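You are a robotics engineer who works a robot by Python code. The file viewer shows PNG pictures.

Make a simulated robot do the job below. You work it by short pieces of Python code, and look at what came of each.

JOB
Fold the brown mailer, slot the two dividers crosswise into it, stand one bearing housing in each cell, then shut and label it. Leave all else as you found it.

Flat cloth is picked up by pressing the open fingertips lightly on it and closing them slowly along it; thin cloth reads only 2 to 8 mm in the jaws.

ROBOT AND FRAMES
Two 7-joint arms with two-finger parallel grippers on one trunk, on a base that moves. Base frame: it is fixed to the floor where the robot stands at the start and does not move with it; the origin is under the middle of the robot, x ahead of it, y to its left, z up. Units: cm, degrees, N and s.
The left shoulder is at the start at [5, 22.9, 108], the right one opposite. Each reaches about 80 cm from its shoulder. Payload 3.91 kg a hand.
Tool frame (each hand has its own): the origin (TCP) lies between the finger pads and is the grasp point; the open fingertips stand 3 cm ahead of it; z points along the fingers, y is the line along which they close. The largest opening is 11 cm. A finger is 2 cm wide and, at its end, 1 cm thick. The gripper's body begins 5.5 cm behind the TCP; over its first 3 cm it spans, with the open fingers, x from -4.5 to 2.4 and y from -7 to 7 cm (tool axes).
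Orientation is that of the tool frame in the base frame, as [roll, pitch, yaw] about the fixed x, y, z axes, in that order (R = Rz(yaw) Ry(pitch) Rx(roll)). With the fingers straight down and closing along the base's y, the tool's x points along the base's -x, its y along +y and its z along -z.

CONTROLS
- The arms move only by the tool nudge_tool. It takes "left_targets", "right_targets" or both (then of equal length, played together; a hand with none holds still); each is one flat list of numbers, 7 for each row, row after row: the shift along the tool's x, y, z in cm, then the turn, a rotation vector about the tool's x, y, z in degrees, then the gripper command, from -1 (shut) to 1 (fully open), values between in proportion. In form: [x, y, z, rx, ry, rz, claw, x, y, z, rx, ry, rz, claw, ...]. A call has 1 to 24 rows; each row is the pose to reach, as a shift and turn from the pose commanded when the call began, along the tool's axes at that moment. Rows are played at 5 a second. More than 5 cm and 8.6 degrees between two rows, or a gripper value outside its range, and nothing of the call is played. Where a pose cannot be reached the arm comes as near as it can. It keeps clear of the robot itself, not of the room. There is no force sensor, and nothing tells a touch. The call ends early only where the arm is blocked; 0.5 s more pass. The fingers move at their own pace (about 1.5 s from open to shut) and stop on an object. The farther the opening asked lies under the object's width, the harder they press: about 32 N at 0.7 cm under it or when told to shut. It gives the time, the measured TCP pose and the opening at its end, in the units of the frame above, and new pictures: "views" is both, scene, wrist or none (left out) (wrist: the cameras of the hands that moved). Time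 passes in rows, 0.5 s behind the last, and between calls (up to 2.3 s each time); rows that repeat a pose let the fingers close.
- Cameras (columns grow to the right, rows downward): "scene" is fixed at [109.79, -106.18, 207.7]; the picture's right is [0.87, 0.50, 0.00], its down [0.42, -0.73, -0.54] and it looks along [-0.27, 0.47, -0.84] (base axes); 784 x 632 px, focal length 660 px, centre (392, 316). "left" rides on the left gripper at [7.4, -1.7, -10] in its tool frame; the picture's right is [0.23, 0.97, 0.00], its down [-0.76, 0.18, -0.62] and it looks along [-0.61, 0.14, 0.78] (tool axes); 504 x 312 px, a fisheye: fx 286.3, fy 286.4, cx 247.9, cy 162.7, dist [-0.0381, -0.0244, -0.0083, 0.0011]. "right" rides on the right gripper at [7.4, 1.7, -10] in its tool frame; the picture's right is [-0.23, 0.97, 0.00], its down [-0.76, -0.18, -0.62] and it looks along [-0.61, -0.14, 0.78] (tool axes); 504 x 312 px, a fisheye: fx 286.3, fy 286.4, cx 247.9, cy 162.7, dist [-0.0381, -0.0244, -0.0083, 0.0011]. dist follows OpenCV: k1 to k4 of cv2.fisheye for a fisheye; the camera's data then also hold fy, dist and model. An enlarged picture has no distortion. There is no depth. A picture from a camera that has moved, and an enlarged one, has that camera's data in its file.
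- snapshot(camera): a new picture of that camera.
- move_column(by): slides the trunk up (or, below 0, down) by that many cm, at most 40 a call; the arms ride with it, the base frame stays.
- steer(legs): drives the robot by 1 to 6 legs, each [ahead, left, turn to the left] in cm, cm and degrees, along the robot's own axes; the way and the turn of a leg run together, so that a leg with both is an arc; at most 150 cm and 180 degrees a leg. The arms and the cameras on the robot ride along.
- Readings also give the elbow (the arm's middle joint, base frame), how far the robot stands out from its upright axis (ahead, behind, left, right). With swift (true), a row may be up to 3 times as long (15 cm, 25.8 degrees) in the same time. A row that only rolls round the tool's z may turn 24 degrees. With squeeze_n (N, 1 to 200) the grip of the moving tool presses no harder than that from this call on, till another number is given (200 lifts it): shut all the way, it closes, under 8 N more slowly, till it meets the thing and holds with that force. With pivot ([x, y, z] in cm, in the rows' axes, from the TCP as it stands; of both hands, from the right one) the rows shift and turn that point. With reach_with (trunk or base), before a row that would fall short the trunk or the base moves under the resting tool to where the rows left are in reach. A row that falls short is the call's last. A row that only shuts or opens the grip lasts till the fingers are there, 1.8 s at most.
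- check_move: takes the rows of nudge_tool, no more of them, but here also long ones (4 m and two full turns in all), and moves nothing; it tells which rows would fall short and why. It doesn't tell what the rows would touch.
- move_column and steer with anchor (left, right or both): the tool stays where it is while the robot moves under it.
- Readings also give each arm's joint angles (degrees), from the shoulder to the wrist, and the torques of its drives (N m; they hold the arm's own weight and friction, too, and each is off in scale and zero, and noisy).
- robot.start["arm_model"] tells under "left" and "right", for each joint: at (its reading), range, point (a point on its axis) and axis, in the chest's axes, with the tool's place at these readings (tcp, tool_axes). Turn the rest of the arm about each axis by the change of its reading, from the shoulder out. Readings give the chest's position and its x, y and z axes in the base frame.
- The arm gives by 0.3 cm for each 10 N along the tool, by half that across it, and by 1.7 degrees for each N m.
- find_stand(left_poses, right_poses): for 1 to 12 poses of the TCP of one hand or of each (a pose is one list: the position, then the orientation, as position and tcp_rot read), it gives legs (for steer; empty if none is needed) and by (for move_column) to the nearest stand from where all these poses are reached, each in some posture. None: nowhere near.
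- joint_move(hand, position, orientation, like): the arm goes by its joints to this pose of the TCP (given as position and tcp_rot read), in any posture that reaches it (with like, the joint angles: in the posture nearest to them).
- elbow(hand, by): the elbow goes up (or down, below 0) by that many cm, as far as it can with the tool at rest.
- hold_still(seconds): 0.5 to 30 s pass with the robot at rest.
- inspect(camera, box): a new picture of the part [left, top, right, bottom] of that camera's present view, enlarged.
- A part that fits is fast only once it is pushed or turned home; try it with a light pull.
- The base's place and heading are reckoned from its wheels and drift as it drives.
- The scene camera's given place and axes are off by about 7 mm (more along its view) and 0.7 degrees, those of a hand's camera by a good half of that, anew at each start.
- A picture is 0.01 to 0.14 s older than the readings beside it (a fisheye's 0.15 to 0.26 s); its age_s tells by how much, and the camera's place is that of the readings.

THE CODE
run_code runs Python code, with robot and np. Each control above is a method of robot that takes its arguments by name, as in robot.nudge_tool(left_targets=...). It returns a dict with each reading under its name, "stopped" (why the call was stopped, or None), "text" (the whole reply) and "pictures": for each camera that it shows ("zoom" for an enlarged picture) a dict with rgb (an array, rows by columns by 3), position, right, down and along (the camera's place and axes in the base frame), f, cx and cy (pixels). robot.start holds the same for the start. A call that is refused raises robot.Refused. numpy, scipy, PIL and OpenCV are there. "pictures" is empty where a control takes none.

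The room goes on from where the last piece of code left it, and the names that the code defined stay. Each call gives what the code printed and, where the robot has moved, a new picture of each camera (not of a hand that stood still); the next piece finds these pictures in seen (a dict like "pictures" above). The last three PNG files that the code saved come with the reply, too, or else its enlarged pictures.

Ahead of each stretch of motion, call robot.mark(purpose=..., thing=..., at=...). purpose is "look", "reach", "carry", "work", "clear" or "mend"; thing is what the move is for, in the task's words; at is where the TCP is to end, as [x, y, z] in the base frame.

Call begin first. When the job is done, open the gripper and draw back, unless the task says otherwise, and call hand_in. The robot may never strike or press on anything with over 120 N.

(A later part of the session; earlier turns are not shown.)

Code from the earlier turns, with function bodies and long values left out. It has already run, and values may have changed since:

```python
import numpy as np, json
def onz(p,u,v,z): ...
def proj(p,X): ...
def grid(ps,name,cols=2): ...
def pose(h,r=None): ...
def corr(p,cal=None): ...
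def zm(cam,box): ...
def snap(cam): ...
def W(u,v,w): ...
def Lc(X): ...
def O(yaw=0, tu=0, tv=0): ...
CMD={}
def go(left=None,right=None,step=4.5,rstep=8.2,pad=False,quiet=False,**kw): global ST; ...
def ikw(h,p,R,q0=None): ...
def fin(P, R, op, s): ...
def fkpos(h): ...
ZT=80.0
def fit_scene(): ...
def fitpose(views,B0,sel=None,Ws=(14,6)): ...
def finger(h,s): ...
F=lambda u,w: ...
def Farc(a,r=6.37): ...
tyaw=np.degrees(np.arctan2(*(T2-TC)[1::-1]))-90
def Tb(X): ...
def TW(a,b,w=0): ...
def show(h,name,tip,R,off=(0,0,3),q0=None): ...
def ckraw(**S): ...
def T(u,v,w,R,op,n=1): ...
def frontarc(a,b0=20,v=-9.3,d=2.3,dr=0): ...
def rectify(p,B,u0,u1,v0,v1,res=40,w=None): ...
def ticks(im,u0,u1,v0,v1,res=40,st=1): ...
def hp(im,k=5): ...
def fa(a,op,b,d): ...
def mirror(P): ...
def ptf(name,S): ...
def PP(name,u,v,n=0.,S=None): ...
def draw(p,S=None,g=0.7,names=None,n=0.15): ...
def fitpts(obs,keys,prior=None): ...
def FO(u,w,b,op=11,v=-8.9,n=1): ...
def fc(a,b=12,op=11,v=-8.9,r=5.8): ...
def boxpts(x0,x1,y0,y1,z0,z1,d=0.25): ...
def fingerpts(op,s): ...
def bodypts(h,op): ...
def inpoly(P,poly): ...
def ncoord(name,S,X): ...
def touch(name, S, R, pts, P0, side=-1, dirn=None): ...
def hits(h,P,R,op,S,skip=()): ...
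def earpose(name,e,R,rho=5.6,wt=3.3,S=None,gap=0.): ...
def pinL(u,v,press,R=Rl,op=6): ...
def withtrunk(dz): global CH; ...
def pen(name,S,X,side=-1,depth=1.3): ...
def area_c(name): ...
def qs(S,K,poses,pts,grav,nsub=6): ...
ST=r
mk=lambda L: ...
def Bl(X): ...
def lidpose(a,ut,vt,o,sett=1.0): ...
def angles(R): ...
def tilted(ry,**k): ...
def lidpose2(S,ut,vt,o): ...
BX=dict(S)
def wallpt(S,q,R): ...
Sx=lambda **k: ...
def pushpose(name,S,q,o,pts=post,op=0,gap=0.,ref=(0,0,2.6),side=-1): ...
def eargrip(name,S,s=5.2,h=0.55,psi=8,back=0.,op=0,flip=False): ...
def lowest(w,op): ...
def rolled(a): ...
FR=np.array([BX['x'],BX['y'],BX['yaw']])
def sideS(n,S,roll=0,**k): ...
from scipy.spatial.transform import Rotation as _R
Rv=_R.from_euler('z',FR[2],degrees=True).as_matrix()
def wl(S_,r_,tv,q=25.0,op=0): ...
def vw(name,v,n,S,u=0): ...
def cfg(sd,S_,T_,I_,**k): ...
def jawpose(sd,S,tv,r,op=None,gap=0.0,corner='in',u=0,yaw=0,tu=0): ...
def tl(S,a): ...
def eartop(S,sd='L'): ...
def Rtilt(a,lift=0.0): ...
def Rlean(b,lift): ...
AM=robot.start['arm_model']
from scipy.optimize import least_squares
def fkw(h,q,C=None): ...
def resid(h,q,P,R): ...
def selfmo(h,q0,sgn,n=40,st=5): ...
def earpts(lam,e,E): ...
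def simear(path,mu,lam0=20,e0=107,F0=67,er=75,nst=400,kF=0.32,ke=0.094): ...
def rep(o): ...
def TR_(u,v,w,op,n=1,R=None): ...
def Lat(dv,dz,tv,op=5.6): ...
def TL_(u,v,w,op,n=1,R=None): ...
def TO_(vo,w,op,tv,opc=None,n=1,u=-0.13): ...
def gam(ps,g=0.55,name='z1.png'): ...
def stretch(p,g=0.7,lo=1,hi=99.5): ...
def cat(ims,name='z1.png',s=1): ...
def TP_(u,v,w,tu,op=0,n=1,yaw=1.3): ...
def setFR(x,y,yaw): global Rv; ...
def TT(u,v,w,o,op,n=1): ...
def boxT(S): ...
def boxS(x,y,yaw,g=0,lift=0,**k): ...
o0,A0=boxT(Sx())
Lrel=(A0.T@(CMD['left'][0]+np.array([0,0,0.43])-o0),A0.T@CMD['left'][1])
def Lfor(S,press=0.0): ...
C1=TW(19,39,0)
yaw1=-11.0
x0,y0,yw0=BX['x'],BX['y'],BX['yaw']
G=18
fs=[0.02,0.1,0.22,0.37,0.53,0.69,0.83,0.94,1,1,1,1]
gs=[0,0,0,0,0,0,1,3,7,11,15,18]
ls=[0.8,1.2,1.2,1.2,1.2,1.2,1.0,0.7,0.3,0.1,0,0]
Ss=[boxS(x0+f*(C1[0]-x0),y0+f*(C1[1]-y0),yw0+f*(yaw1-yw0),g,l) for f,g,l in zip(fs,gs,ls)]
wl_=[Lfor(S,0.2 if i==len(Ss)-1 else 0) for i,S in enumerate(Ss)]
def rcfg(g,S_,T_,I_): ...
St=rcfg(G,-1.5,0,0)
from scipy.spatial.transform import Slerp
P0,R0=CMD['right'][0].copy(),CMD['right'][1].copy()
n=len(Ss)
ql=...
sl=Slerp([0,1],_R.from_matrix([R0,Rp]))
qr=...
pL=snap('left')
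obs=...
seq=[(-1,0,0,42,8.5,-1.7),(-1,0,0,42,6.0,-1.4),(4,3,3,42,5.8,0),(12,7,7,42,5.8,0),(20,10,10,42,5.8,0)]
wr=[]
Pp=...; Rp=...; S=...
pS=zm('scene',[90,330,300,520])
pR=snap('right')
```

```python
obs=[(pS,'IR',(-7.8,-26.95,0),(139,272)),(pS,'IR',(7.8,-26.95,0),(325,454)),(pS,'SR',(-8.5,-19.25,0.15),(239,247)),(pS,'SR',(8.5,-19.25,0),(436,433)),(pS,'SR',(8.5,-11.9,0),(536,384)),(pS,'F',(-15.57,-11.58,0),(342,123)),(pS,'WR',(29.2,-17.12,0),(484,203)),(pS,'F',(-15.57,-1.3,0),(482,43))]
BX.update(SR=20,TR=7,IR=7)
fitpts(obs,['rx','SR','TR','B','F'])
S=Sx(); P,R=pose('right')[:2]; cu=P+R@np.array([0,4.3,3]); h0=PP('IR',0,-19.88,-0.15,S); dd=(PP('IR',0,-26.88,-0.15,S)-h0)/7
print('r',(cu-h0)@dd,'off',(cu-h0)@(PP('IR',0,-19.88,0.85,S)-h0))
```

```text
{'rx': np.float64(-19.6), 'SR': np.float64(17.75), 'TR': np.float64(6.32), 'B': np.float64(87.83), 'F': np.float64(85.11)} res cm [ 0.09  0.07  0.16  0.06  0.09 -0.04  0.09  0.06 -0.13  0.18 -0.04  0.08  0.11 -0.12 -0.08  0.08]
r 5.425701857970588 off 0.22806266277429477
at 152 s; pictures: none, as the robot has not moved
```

```python
CB=np.array([53.73,-70.33]); yb=-10.65; setFR(CB[0],CB[1],yb)
BX.update(B=87.5,F=86)
def rc(g,S_,T_,I_): return boxS(CB[0],CB[1],yb,g,0,SR=S_,TR=T_,IR=I_)
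#    L tilt, real tilt, S, T, I, tv, r, corner, op
seq=[(16,17.5,29,7,7,42,5.6,'out',6.6),(13,14.2,41,7,7,42,5.8,'out',6.6),(9.5,10.4,53,7,7,42,5.95,'out',6.6),(6,6.6,65,7,7,42,6.1,'out',6.6),(2.5,2.9,77,7,7,42,6.25,'out',6.6),(0,0.2,87,8,8,42,6.35,'out',6.6),
     (0,0,89.5,22,10,41,6.4,'out',7.1),(0,0,89.5,38,10,39,6.4,'out',7.1),(0,0,89.5,52,10,35,5.5,'in',7.1),(0,0,89.5,64,10,28,5.7,'in',7.1),(0,0,89.5,74,10,21,5.9,'in',7.1)]
wr=[];wl_=[]; qr=np.array(ST['right_joint angles']); CH=ST
for g,gr,S_,T_,I_,tv,r_,cn,op in seq:
    S=rc(gr,S_,T_,I_); Pp,Rp,op,inf=jawpose('R',S,tv,r_,op,corner=cn)
    qr,e,_=ikw('right',Pp,Rp,qr)
    print(S_,S_+T_+I_,inf,'up',np.round(Lc(Pp+Rp@np.array([0,op/2,3]))[1:],2),'low',np.round(Lc(Pp+Rp@np.array([0,-op/2,3]))[1:],2),hits('right',Pp,Rp,op,S),np.round(qr),eartop(dict(S,eFR=90,eBR=90),'R')[::2])
    wr.append((Pp,Rp,op)); wl_.append(Lfor(boxS(C1[0],C1[1],yaw1,g),0.2 if g>0 else 0.4))
c=ckraw(left=wl_,right=wr)
```

```text
29 43 {'need': 1.28, 'depth': -6.13} up [-19.81  17.39] low [-24.72  12.98] {} [  72.   59.  -72.  102.  -65.   69. -145.] [(-3.2, 7.1), (-3.2, 7.0)]
41 55 {'need': 2.26, 'depth': -6.05} up [-18.56  17.39] low [-23.47  12.98] {} [  73.   58.  -72.  102.  -66.   68. -144.] [(-2.1, 6.0), (-2.2, 6.0)]
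53 67 {'need': 3.17, 'depth': -5.8} up [-17.17  16.82] low [-22.07  12.41] {} [  73.   56.  -73.  103.  -67.   66. -142.] [(-1.4, 4.8), (-1.5, 4.7)]
65 79 {'need': 4.06, 'depth': -5.41} up [-15.53  15.97] low [-20.43  11.56] {} [  72.   54.  -74.  103.  -69.   64. -140.] [(-0.9, 3.4), (-1.0, 3.3)]
77 91 {'need': 4.91, 'depth': -4.87} up [-13.65  14.88] low [-18.56  10.47] {} [  72.   51.  -75.  103.  -71.   62. -138.] [(-0.7, 1.9), (-0.8, 1.9)]
87 103 {'need': 5.71, 'depth': -4.08} up [-11.64  13.83] low [-16.55   9.41] {} [  71.   49.  -76.  103.  -74.   60. -136.] [(-0.7, 0.7), (-0.8, 0.7)]
89.5 121.5 {'need': 6.73, 'depth': -2.26} up [-9.27 13.05] low [-14.63   8.39] {} [  71.   45.  -78.  102.  -77.   59. -133.] [(-0.6, 0.4), (-0.8, 0.5)]
89.5 137.5 {'need': 7.11, 'depth': -0.59} up [-7.74 11.88] low [-13.26   7.42] {} [  72.   42.  -80.  102.  -80.   59. -130.] [(-0.5, 0.4), (-0.6, 0.5)]
89.5 151.5 {'need': 6.52, 'depth': 0.52} up [-6.71 10.73] low [-12.53   6.66] {} [  74.   39.  -82.  101.  -84.   60. -125.] [(-0.4, 0.4), (-0.5, 0.5)]
89.5 163.5 {'need': 6.84, 'depth': 1.08} up [-5.98  9.62] low [-12.25   6.29] {'feFR': np.float64(0.1), 'feBR': np.float64(-0.1)} [  77.   35.  -85.  100.  -88.   64. -120.] [(-0.3, 0.3), (-0.4, 0.4)]
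89.5 173.5 {'need': 7.04, 'depth': 1.43} up [-5.51  8.58] low [-12.14   6.03] {'feFR': np.float64(0.2), 'feBR': np.float64(0.3)} [  79.   31.  -88.   98.  -91.   69. -115.] [(-0.3, 0.3), (-0.3, 0.4)]
every row is in reach
at 152 s; pictures: scene
```

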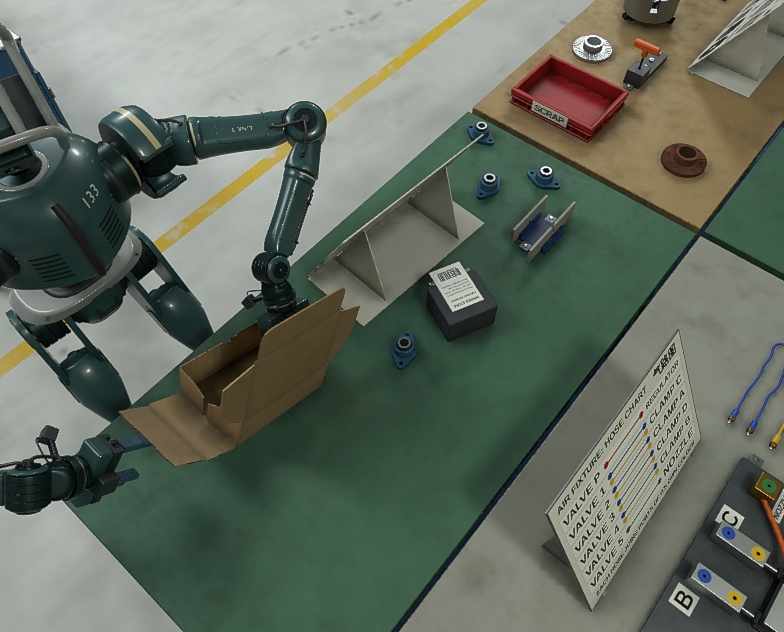

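```python
robot.mark(purpose='work',thing='right side wall of the mailer',at=[float(x) for x in wr[5][0]])
r=go(left=wl_[:6],right=wr[:6])
S=dict(rc(0.2,87,8,8),eFR=90,eBR=90)
pS=zm('scene',[130,340,290,490]); pR=snap('right')
grid([draw(pS,S),draw(pR,S),pS,pR],'z1.png',2)
```

```text
left t 153.8 tip [ 1.36 11.32  1.31] err [-0.04 -0.25  0.55] rot err [-0.31  0.69  0.12] w 0.87 q [  93.   45. -122.  120. -138.   61.  -85.] tq [10.93, -0.67, 1.17, 1.19, 0.07, -0.04, 0.05]
right t 153.8 tip [  0.14 -14.22  11.71] err [ 0.14 -0.12  0.1 ] rot err [-0.2  -0.1   0.15] w 6.62 q [  72.   49.  -77.  102.  -73.   60. -137.] tq [13.01, 0.42, 8.23, 0.81, 0.63, -0.71, -0.12]
at 154 s; pictures: scene, right, left, z1.png
```

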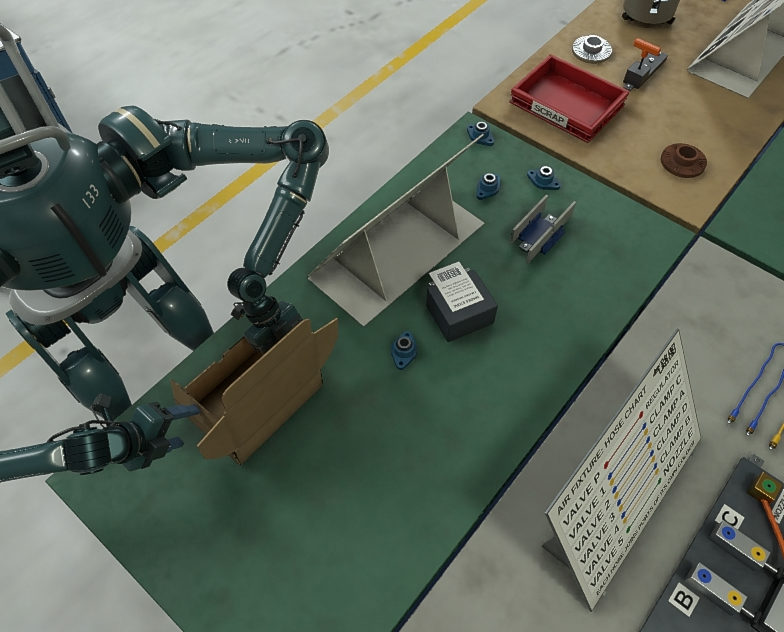

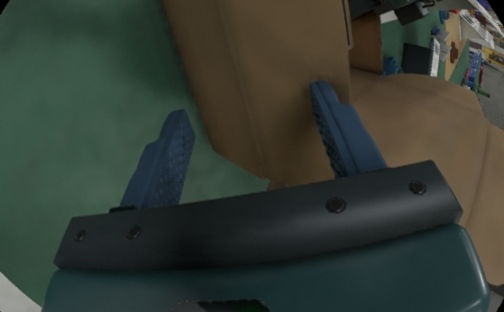

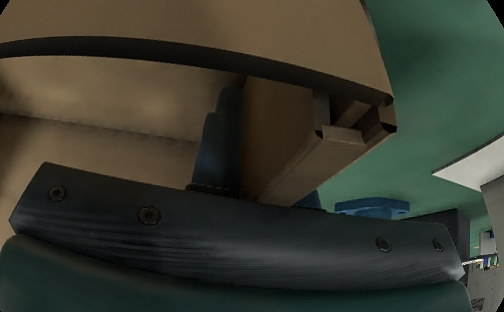

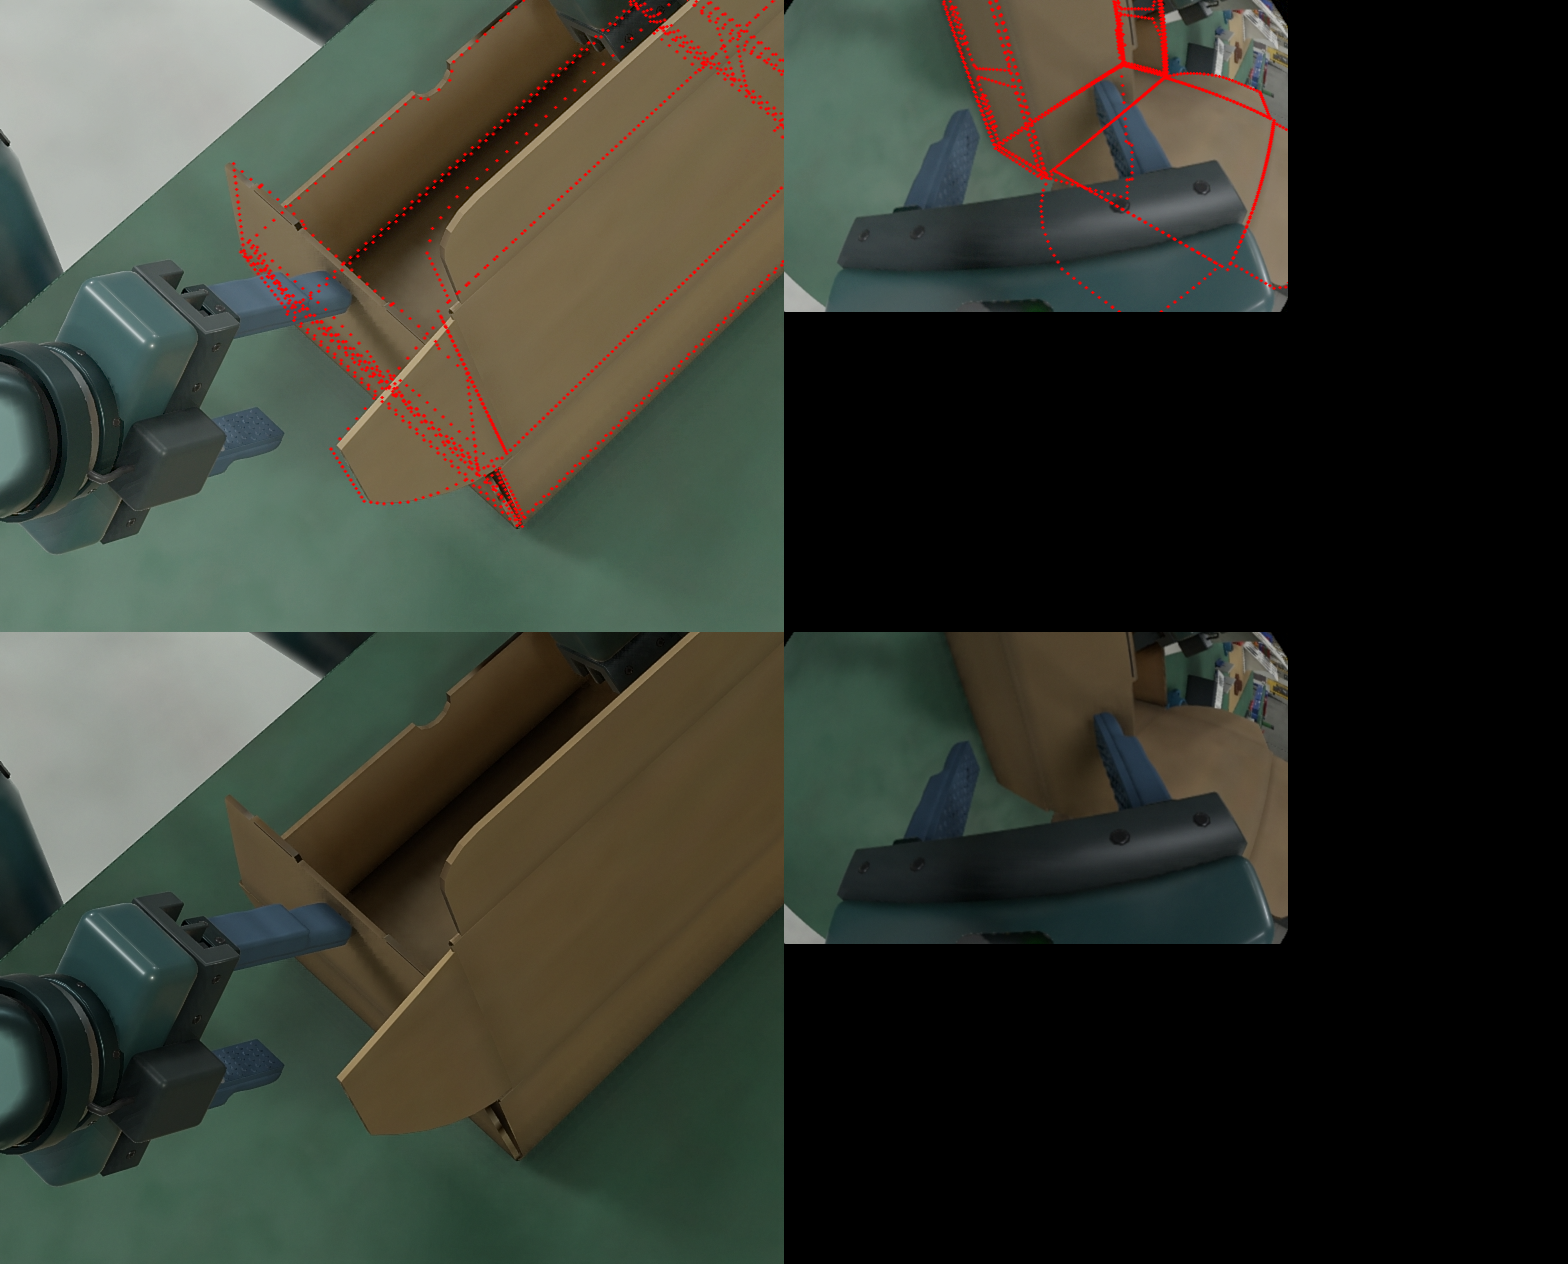

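```python
CB=CB+(Rv@np.array([0,-0.12,0]))[:2]; setFR(CB[0],CB[1],yb)
BX.update(rc(0,89.5,8,8)); BX.update(eFR=90,eBR=90)
wr=[]
for g,gr,S_,T_,I_,tv,r_,cn,op in seq[6:]:
    S=rc(0,S_,T_,I_); Pp,Rp,op,inf=jawpose('R',S,tv,r_,op,corner=cn); wr.append((Pp+Rv@np.array([-0.1,0,0]),Rp,op))
robot.mark(purpose='work',thing='right inner wall of the mailer',at=[float(x) for x in wr[-1][0]])
r=go(right=wr)
pS=zm('scene',[130,340,290,490]); pR=zm('right',[110,0,450,220]); pL=snap('left')
grid([draw(pS,S),draw(pR,S),pS,pR],'z1.png',2)
```

```text
right t 155.4 tip [ 0.02 -8.9   7.36] err [ 0.12 -0.08  0.06] rot err [ 0.1  -0.   -0.05] w 7.11 q [  81.   31.  -90.   98.  -89.   67. -116.] tq [13.02, -0.92, 7.35, 0.62, 0.33, -0.37, -0.16]
at 155 s; pictures: scene, right, z1.png
```

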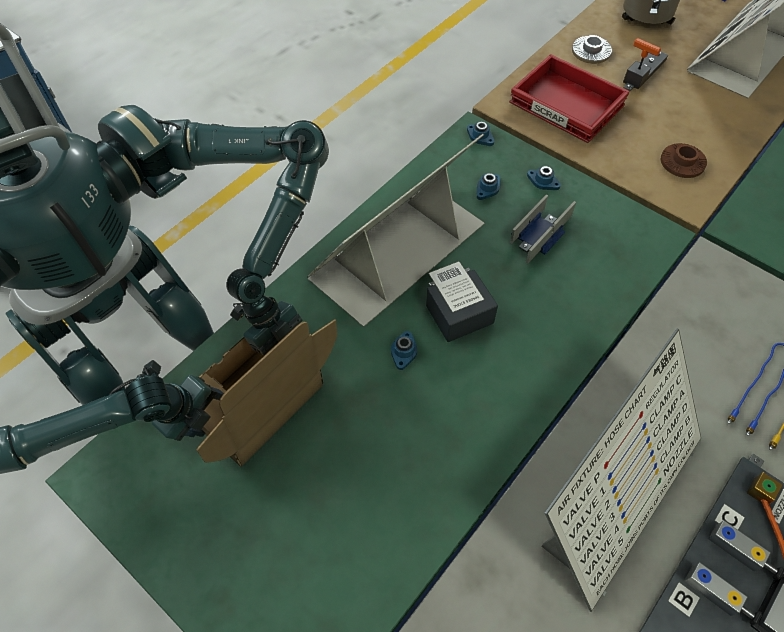

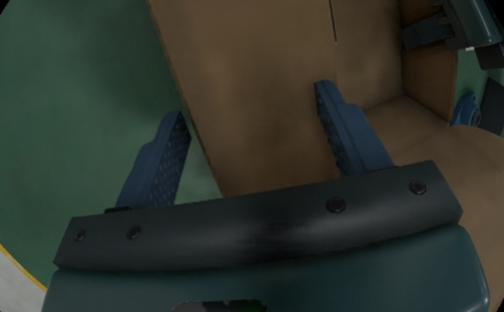

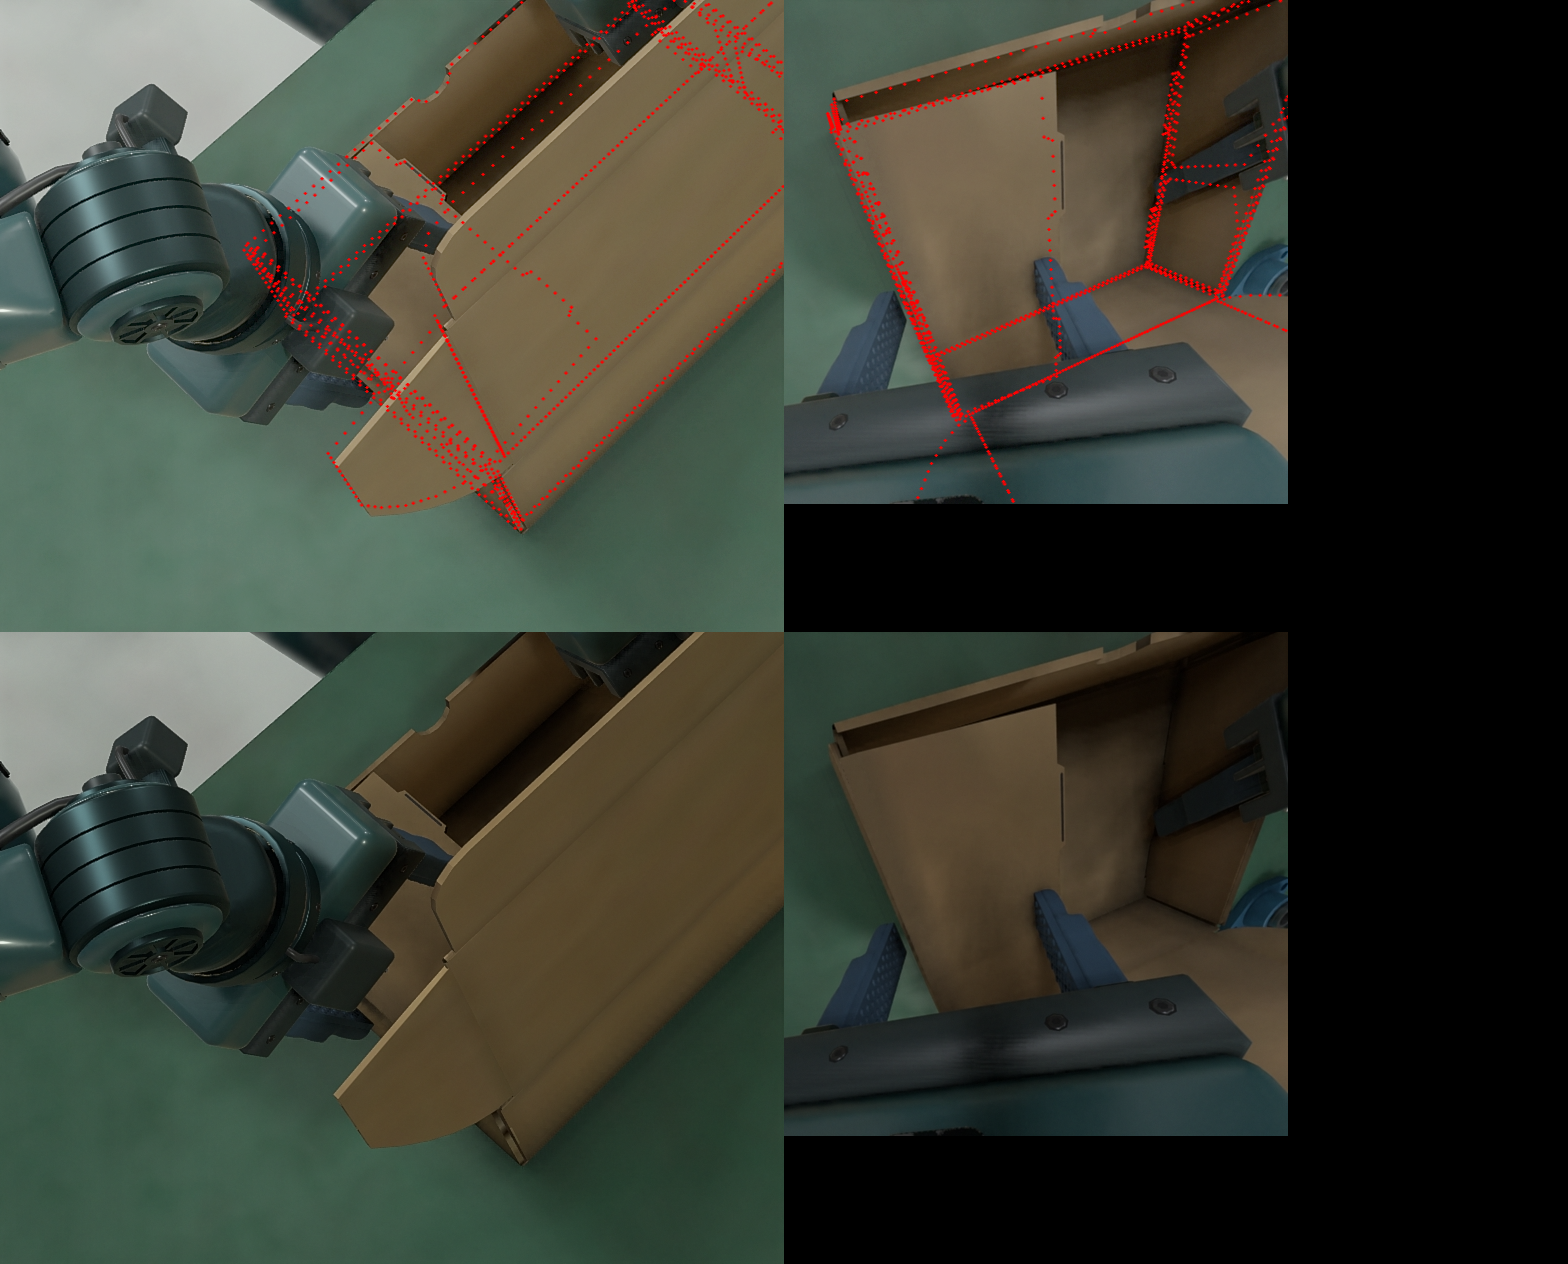

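```python
seq=[(185,16,6.0),(196,11,6.1),(206,7,6.2),(215,3,6.3),(223,0,6.35),(230,-3,6.4),(236,-5,6.4),(241,-6.5,6.4),(246,-8,6.4)]
wr=[]; last=7.1; sh=Rv@np.array([-0.1,-0.05,0])
for D,tv,r_ in seq:
    T_=min(90,80+(D-176)*0.25); S=cfg('R',89.5,T_,D-89.5-T_); Pp,Rp,op,inf=jawpose('R',S,tv,r_,None)
    if last-op<0.33: op=last
    Pp,Rp,op,inf=jawpose('R',S,tv,r_,op); last=op
    print(D,tv,round(op,2),inf,'outer',np.round(Lc(Pp+Rp@np.array([0,-op/2,3]))[1:],2),'inner',np.round(Lc(Pp+Rp@np.array([0,op/2,3]))[1:],2))
    wr.append((Pp+sh,Rp,op))
ctop=W(0,-12.05,7.55); loc=Rp.T@(ctop-Pp); print('corner in tool',loc)
for tv,op,oc in [(-6.5,3.6,3.3),(-5,2.9,2.5),(-3.5,2.25,1.8),(-2,1.67,1.15),(-0.5,1.2,0.55),(0.7,0.98,0),(1,0.95,0)]:
    R=O(0,0,tv); Pp=ctop+np.array([0,0,0.08])-R@np.array([0,-op/2,loc[2]])
    print(tv,op,'outer',np.round(Lc(Pp+R@np.array([0,-op/2,3]))[1:],2),'inner',np.round(Lc(Pp+R@np.array([0,op/2,3]))[1:],2))
    wr.append((Pp+sh,R,oc))
c=ckraw(right=wr)
r=go(right=wr)
a=zm('right',[180,0,330,120]); b=snap('left'); 
cat([stretch(a),stretch(b)])
```

```text
185 16 7.1 {'need': 6.96, 'depth': 2.14} outer [-12.18   5.34] inner [-5.35  7.3 ]
196 11 7.1 {'need': 6.78, 'depth': 2.72} outer [-12.4    4.75] inner [-5.43  6.1 ]
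206 7 6.43 {'need': 6.43, 'depth': 3.31} outer [-12.08   4.25] inner [-5.7   5.03]
215 3 6.0 {'need': 6.0, 'depth': 3.79} outer [-12.08   3.78] inner [-6.09  4.1 ]
223 0 5.53 {'need': 5.53, 'depth': 4.21} outer [-12.11   3.36] inner [-6.59  3.36]
230 -3 5.53 {'need': 5.25, 'depth': 4.53} outer [-12.62   3.07] inner [-7.11  2.78]
236 -5 4.92 {'need': 4.92, 'depth': 4.8} outer [-12.53   2.79] inner [-7.63  2.36]
241 -6.5 4.92 {'need': 4.61, 'depth': 5.03} outer [-12.99   2.62] inner [-8.1   2.06]
246 -8 4.29 {'need': 4.29, 'depth': 5.23} outer [-12.84   2.4 ] inner [-8.59  1.8 ]
corner in tool [ 0.   -2.08 -2.21]
-6.5 3.6 outer [-12.64   2.45] inner [-9.06  2.04]
-5 2.9 outer [-12.5    2.44] inner [-9.62  2.18]
-3.5 2.25 outer [-12.37   2.43] inner [-10.12   2.29]
-2 1.67 outer [-12.23   2.42] inner [-10.56   2.36]
-0.5 1.2 outer [-12.1    2.42] inner [-10.9    2.41]
0.7 0.98 outer [-11.99   2.42] inner [-11.01   2.43]
1 0.95 outer [-11.96   2.42] inner [-11.01   2.43]
every row is in reach
right t 158.8 tip [ -0.07 -11.53   2.54] err [0.01 0.05 0.11] rot err [-0.8  -0.3  -0.15] w 0.88 q [  83.   22.  -99.   92.  -97.   78. -109.] tq [14.56, 1.83, 7.72, -0.56, 0.08, -0.28, -0.15]
at 159 s; pictures: scene, right, z1.png
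```

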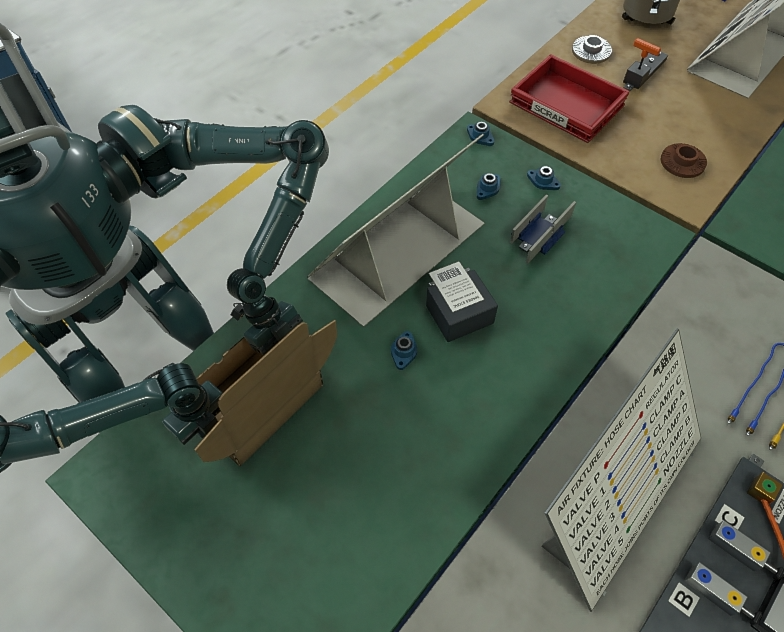

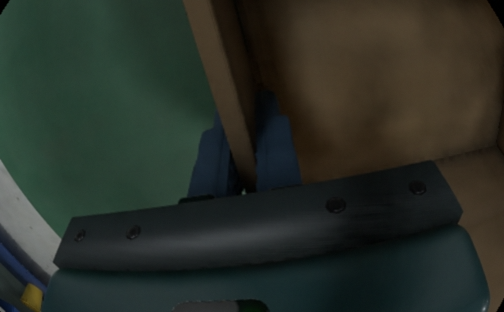

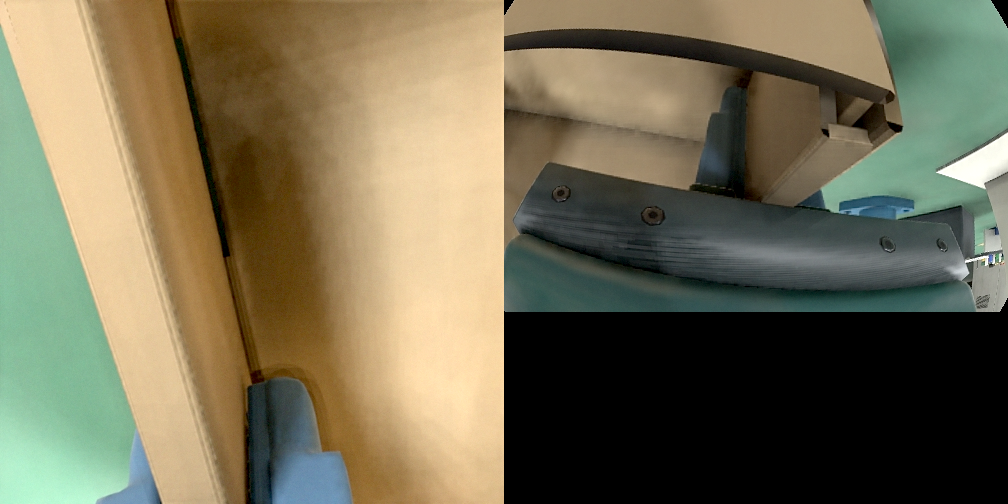

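```python
wr=[TT(0.0,-11.56,2.3,(0,7.5,0.5),0),TT(0.2,-11.56,2.1,(0,15,0),0),TT(0.4,-11.56,1.9,(0,22.5,0),0),TT(0.5,-11.56,1.8,(0,30,0),0),TT(0.5,-11.56,1.0,(0,30,0),0),TT(0.5,-11.56,0.3,(0,30,0),0)]
c=ckraw(right=[w[:3] for w in wr])
robot.mark(purpose='work',thing='right inner wall of the mailer',at=[float(x) for x in wr[-1][0]])
r=go(right=wr,squeeze_n=6)
a=snap('right'); b=zm('right',[100,0,330,180]); c=zm('left',[0,40,80,130])
cat([stretch(a),stretch(b),stretch(c)])
```

```text
every row is in reach
right t 160.4 tip [  0.71 -11.55   1.21] err [0.21 0.02 0.91] rot err [ 0.    0.1  -0.55] w 0.99 q [  82.   24. -109.  111. -136.   75.  -81.] tq [3.34, -1.6, 0.93, 1.59, 1.26, -1.36, -0.27]
at 160 s; pictures: scene, right, z1.png
```

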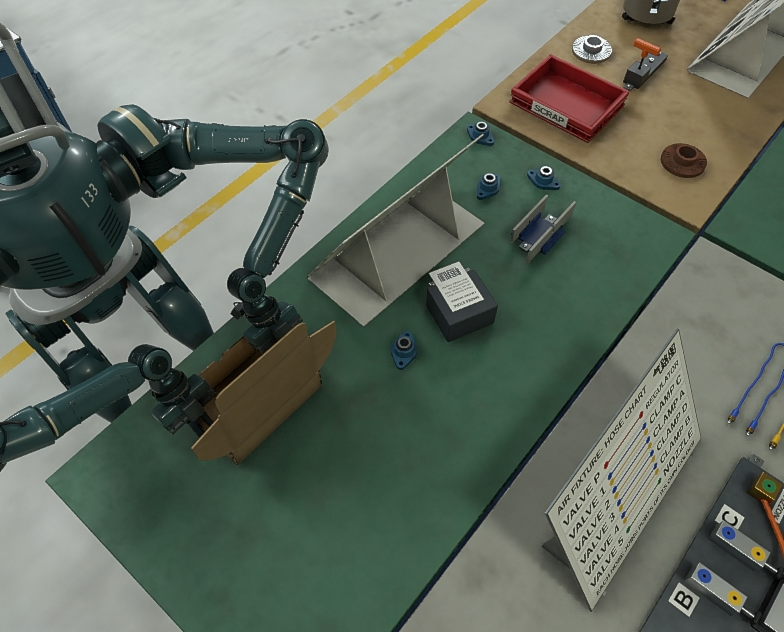

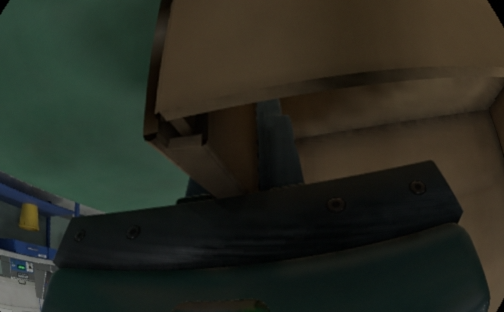

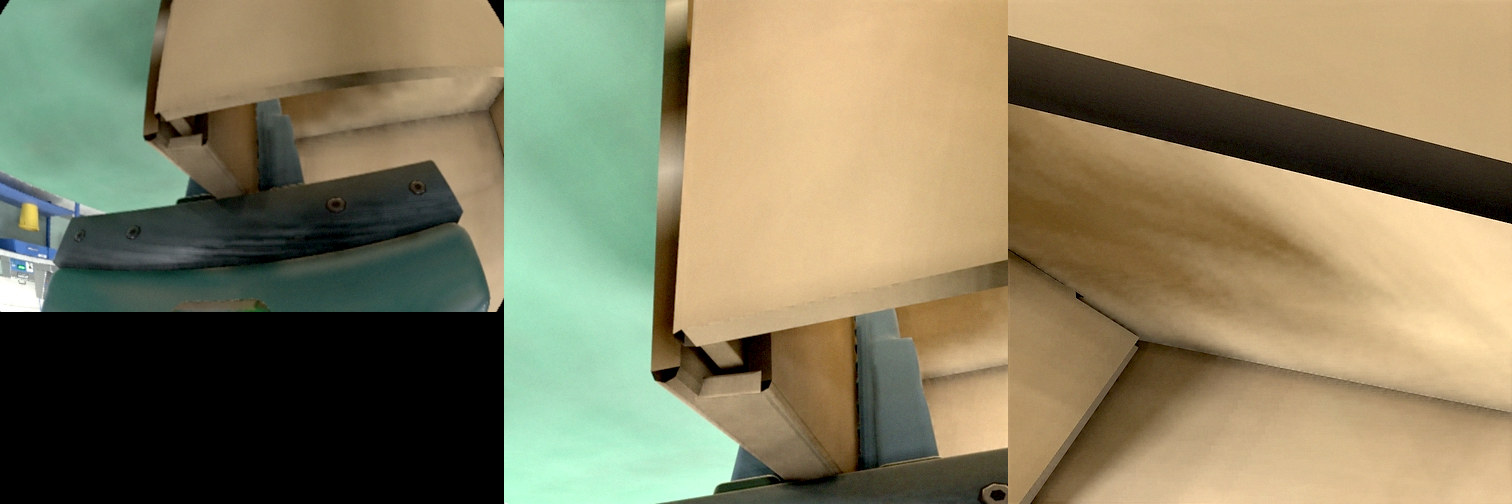

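```python
z1=zm('scene',[495,180,595,275]); z2=zm('scene',[455,105,575,210]); z3=zm('scene',[370,320,440,380]); z4=zm('scene',[405,245,515,350])
grid([z1,z2,z3,z4],'z1.png',2)
```

```text
at 160 s; pictures: z1.png
```

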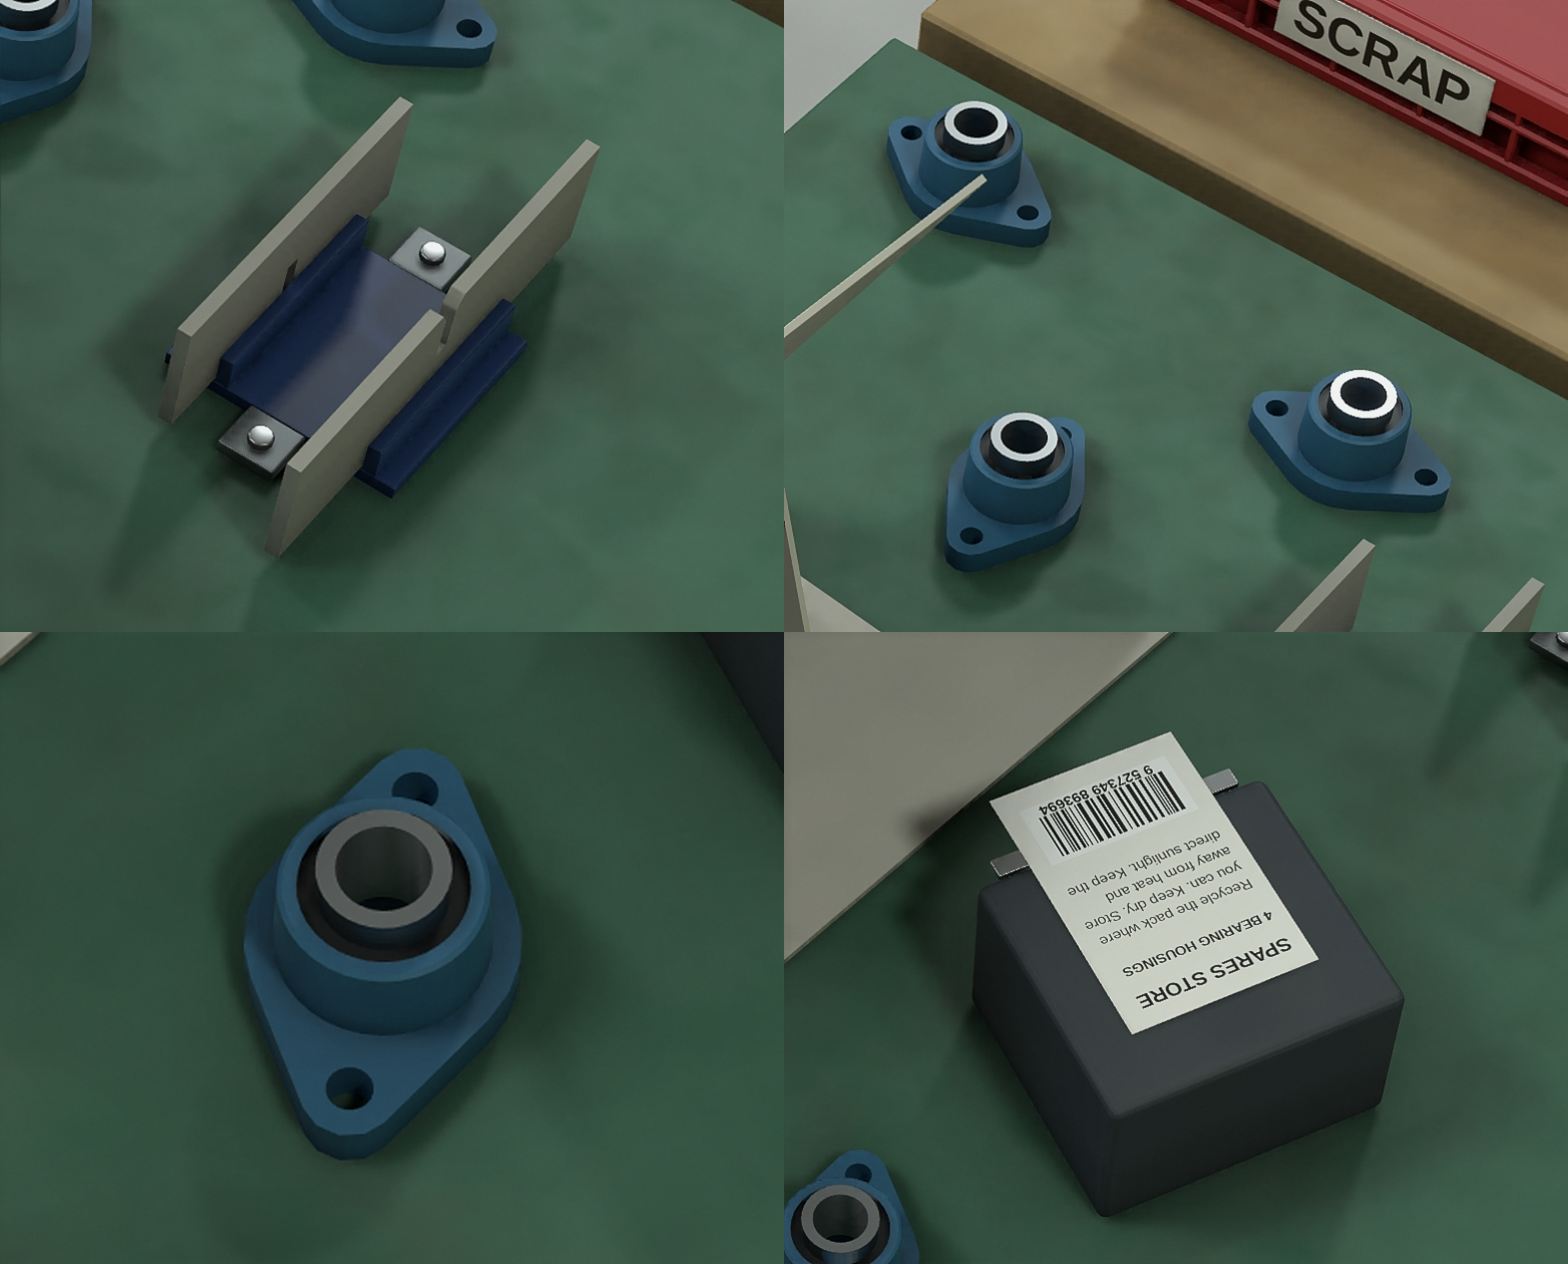

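```python
def oz(p,x,y,w): return onz(corr(p),x,y,ZT+w)
c3=corr(z3); X=oz(z3,382,306,1.1); sc=c3['f']/((X-c3['position'])@c3['along']); print('px/cm',sc,'view elev',np.degrees(np.arcsin(-(X-c3['position'])[2]/np.linalg.norm(X-c3['position']))))
h1,h2=oz(z3,415,157,1.1),oz(z3,349,456,1.1); print('holes',np.linalg.norm(h1-h2),(h1+h2)/2,'len',np.linalg.norm(oz(z3,418,117,1.1)-oz(z3,346,503,1.1)),'wid',276/sc,'boss',216/sc,'ring',137/sc,'bore',96/sc)
Hc=(h1+h2)/2
for w in (0,1.1,2.5,3,3.5,4,4.5): print(w,np.round(proj(c3,np.array([Hc[0],Hc[1],ZT+w])),0))
print('tip bottom',proj(c3,oz(z3,346,503,1.1)-np.array([0,0,1.1])))
HS={}
for nm,p,a,b in [('H1',z3,(415,157),(349,456)),('H4',z2,(127,132),(244,212)),('H3',z2,(492,408),(642,477)),('H2',z2,(277,434),(187,536))]:
    A,B=oz(p,*a,1.1),oz(p,*b,1.1); c=(A+B)/2; ang=np.degrees(np.arctan2(*(A-B)[[1,0]]))%180; HS[nm]=(c,ang); print(nm,np.round(c,1),np.round(Tb(c),1),round(ang,1),round(np.linalg.norm(A-B),2))
for nm,pts in [('A',[(185,329),(406,101)]),('B',[(297,465),(593,144)])]:
    A,B=oz(z1,*pts[0],5.5),oz(z1,*pts[1],5.5); print(nm,np.round(A,1),np.round(B,1),np.round(Tb(A),1),np.round(Tb(B),1),np.linalg.norm(A-B),np.degrees(np.arctan2(*(B-A)[[1,0]])))
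print('chart top',np.round(Tb(oz(z2,198,179,26.5)),1))
s0=snap('scene'); print([np.round(Tb(oz(s0,x,y,w)),1) for x,y,w in [(309,279,0.3),(363,324,0.3),(484,224,0.3),(482,138,26.5),(365,229,17)]])
```

```text
px/cm 48.03605961777271 view elev 60.23318796945953
holes 7.304145703944316 [ 75.34 -44.54  81.1 ] len 9.374476800704247 wid 5.745683600948061 boss 4.496621948568047 ring 2.8520241062676965 bore 1.998498643808021
0 [[382. 331.]]
1.1 [[382. 305.]]
2.5 [[383. 271.]]
3 [[384. 259.]]
3.5 [[384. 247.]]
4 [[384. 234.]]
4.5 [[385. 222.]]
tip bottom [[345.37 528.49]]
H1 [ 75.3 -44.5  81.1] [35.8 68.   1.3] 108.4 7.3
H4 [60.3 25.3 81.1] [  8.8 134.2   1.3] 163.1 7.24
H3 [82.  18.3 81.1] [ 31.4 131.    1.3] 175.4 7.27
H2 [70.5  8.8 81.1] [ 21.7 119.7   1.3] 83.8 7.38
A [83.2 -5.2 85.5] [85.8  9.  85.5] [ 36.7 108.1   5.7] [ 36.8 122.5   5.7] 14.388896081830946 79.53384916606741
B [89.2 -8.9 85.5] [92.6 10.4 85.5] [ 43.2 105.5   5.7] [ 43.2 125.1   5.7] 19.6178585339521 79.77897865118555
chart top [ 23.7 109.3  26.7]
[array([ 6.2, 68.7,  0.5]), array([24.2, 67.4,  0.5]), array([ 28.1, 108.9,   0.5]), array([ 24.2, 108.4,  26.7]), array([16. , 78.5, 17.2])]
at 160 s; pictures: none, as the robot has not moved
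```

```python
zk=zm('scene',[0,200,260,440])
grid([zk],'z1.png',1)
print(ST['stands out'],ST['chest position'],ST['robot x, y, heading'],Tb(np.array(ST['chest position'])))
print(robot.start['text'][:1800] if 'text' in robot.start else robot.start.keys())
```

```text
[47.0, 29.5, 50.5, 40.1] [8.04, -67.4, 114.26] [8.23, -67.43, -12.0] [-26.53  33.76  34.46]
clock: 0.0
left_position: [46.22, 12.75, 98.02]
left_tcp_rot: [180.0, 0.1, -180.0]
left_width: 11.01
left_joint angles: [98.6, 33.6, -84.8, 96.6, -81.7, 99.0, -116.0]
left_joint torques: [17.3, -0.39, 3.55, 0.36, 0.02, 0.17, 0.1]
left_elbow: [31.44, 38.28, 112.3]
right_position: [26.0, -52.25, 107.58]
right_tcp_rot: [-180.0, 0.0, -180.0]
right_width: 11.0
right_joint angles: [114.3, -2.6, 74.9, 104.5, 62.2, 98.3, 72.7]
right_joint torques: [10.33, -2.35, -4.49, -2.76, -0.01, -0.14, -0.12]
right_elbow: [33.28, -23.61, 121.37]
trunk travel left (down, up): [-30.0, 20.3]
robot x, y, heading: [-0.11, -0.35, 0.1]
stands out: [50.9, 29.5, 44.7, 59.2]
chest position: [-0.18, 0.04, 108.0]
chest axes: [[1.0, 0.0, 0.0], [0.0, 1.0, 0.0], [0.0, 0.0, 1.0]]
at 160 s; pictures: z1.png
```

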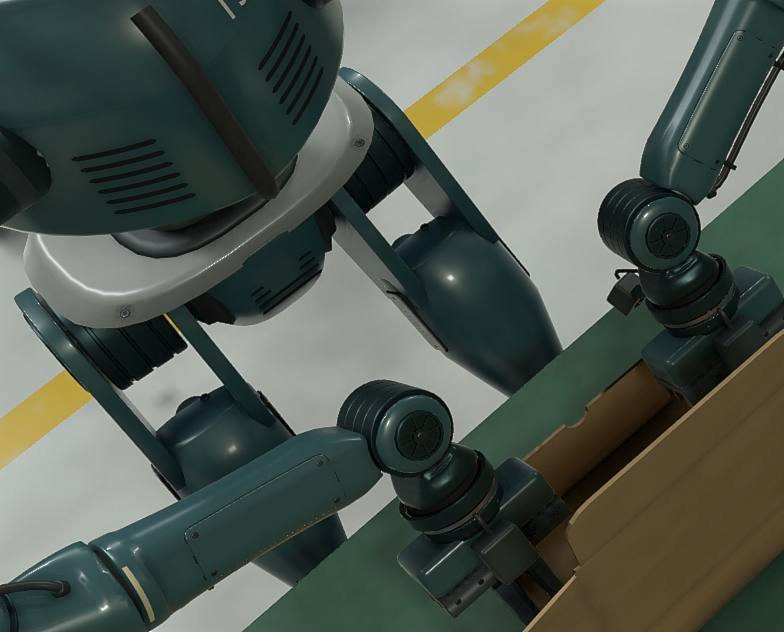

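```python
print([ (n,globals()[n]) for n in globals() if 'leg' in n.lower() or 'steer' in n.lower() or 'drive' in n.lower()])
def OW(yaw,tu=0,tv=0,base=None):
    global Rv
    keep=Rv; Rv=_R.from_euler('z',tyaw if base is None else base,degrees=True).as_matrix(); R=O(yaw,tu,tv); Rv=keep; return R
PB=TW(43.2,118,6.2); RB=OW(90)
rot=lambda R:[float(x) for x in _R.from_matrix(R).as_euler('xyz',degrees=True)]
fs_=robot.find_stand(left_poses=[list(map(float,PB))+rot(RB),list(map(float,PB+np.array([0,0,9])))+rot(RB)])
print(fs_['text'])
def chest(a,b,hd,z=114.0):
    c=TW(a,b,0); c[2]=z; A=_R.from_euler('z',tyaw+hd,degrees=True).as_matrix(); return {'chest position':list(c),'chest axes':A.T.tolist()}
def ik2(h,P,R,C,q0=None):
    lo,hi=np.array(AM[h]['range']).T; q0=np.array(q0 if q0 is not None else [85,40,-90,80,-85,85,-100],float)
    def f(q):
        p,Rr,_=fkw(h,q,C); return np.r_[p-P,_R.from_matrix(Rr@R.T).as_rotvec(degrees=True)*0.3,(q-q0)*0.001]
    s=least_squares(f,np.clip(q0,lo+3,hi-3),bounds=(lo+2,hi-2)); return s.x,np.linalg.norm(s.fun[:6]),fkw(h,s.x,C)[2]
for a,b,hd,z in [(-26,107,-20,114),(-25,104,-20,114),(-25,100,-20,110),(-25,102,-25,114),(-24,100,-15,110)]:
    q,e,pts=ik2('left',PB,RB,chest(a,b,hd,z),[85,10,-90,30,-85,85,0]); print(a,b,hd,z,np.round(q),round(e,2),'elbow',np.round(Tb(pts[3]),1),'shoulder',np.round(Tb(pts[1]),1))
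```

```text
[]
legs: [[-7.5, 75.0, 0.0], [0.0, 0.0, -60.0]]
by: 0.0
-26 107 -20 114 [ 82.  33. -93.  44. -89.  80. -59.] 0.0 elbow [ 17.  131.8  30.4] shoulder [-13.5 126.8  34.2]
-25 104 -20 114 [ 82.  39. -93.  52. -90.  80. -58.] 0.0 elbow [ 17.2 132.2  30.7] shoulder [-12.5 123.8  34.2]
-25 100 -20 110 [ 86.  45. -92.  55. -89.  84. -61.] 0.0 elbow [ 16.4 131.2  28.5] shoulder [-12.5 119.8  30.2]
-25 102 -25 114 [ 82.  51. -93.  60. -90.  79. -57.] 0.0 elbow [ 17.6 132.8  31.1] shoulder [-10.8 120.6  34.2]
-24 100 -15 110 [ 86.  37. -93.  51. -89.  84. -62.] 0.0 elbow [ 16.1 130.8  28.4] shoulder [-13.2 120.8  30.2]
at 160 s; pictures: scene
```

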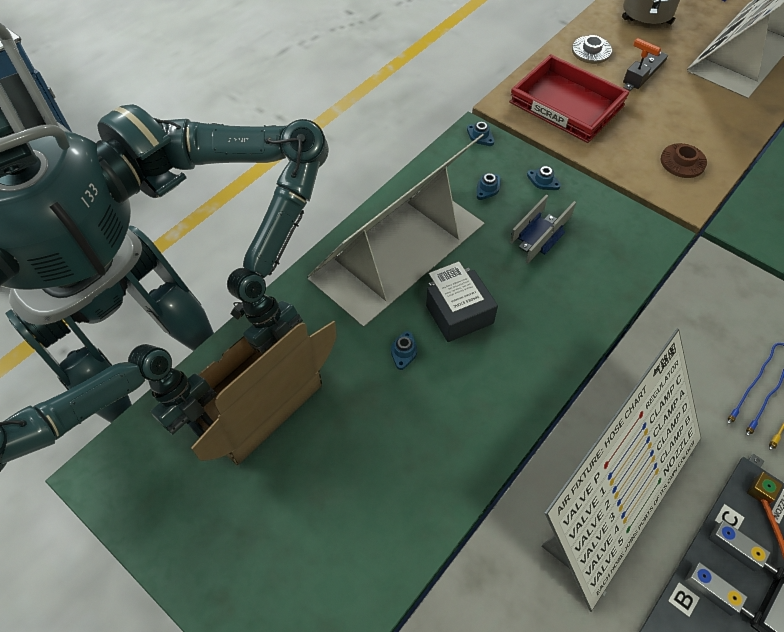

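```python
def TB(a,b,w,o,op,n=1):
    R=OW(*o); return (TW(a,b,w)-R@np.array([0,0,3.]),R,op,n)
print('L tip',np.round(Tb(pose('left')[0]+pose('left')[1]@np.array([0,0,3])),1),'R tip',np.round(Tb(pose('right')[0]+pose('right')[1]@np.array([0,0,3])),1))
C2=TW(18.3,30,0)
wr=[TT(0.5,-11.56,1.3,(0,30,0),1.8),TT(-0.3,-11.56,2.8,(0,30,0),3.0),TT(-2,-11.56,6.2,(0,28,0),3.6),TT(-4,-11.8,10,(0,26,0),4.6),TT(-7.5,-13.5,12.5,(0,24,0),5.8),TT(-10.5,-16.5,14,(0,22,0),7),TT(-13,-20,15,(0,20,0),7),TT(-15,-24,16,(0,18,0),7),TT(-17,-27.5,17,(0,16,0),7),TT(-18.5,-31,17.5,(0,15,0),7)]
hold=(CMD['left'][0].copy(),CMD['left'][1].copy(),0)
wl_=[hold]*3+[Lfor(boxS(*(C1+f*(C2-C1))[:2],yaw1,0,l),p) for f,l,p in [(0,0.3,0),(0.15,0.7,0),(0.5,0.8,0),(0.85,0.6,0),(1,0.25,0),(1,0,0.1)]]
Pl,Rl_=wl_[-1][0],wl_[-1][1]; wl_.append((Pl+np.array([0,0,0.15]),Rl_,1.8))
c=ckraw(left=wl_,right=[w[:3] for w in wr])
robot.mark(purpose='carry',thing='mailer',at=[float(x) for x in Pl])
r=go(left=wl_,right=wr,squeeze_n=200)
CB=CB+(C2-C1)[:2]; setFR(CB[0],CB[1],yb); BX.update(rc(0,90,90,90)); BX.update(SL=90,TL=90,IL=90,eFR=90,eBR=90)
pS=zm('scene',[120,360,290,510]); pR=snap('right'); pL=snap('left')
grid([draw(pS),pS],'z1.png',2)
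```

```text
L tip [20.3 50.1  1.5] R tip [19.6 27.1  1.4]
right hand would fall short: row 7, 8, 9, 10 (row 7: joint 4 at its end (1 is at the shoulder); short by 0.9 cm and 0.0 degrees; the last pose is in reach with the trunk moved by -15.0 cm; with reach_with the robot looks for a place from which the rows are in reach)
left t 162.5 tip [1.   4.89 1.79] err [0.18 2.19 0.56] rot err [ 0.13 -0.01  0.07] w 0.87 q [  91.   33. -118.  118. -136.   68.  -78.] tq [15.46, -0.08, 3.39, 1.79, -0.46, 0.18, 0.2]
right t 162.5 tip [-12.38 -19.36  14.75] err [ 5.85 11.64 -2.84] rot err [-0.18 -5.4   0.09] w 7.03 q [  97.   45.  -94.  144. -106.   89.  -82.] tq [8.96, -0.3, 5.54, -1.02, -0.29, 0.0, -0.1]
at 163 s; pictures: scene, right, left, z1.png
```

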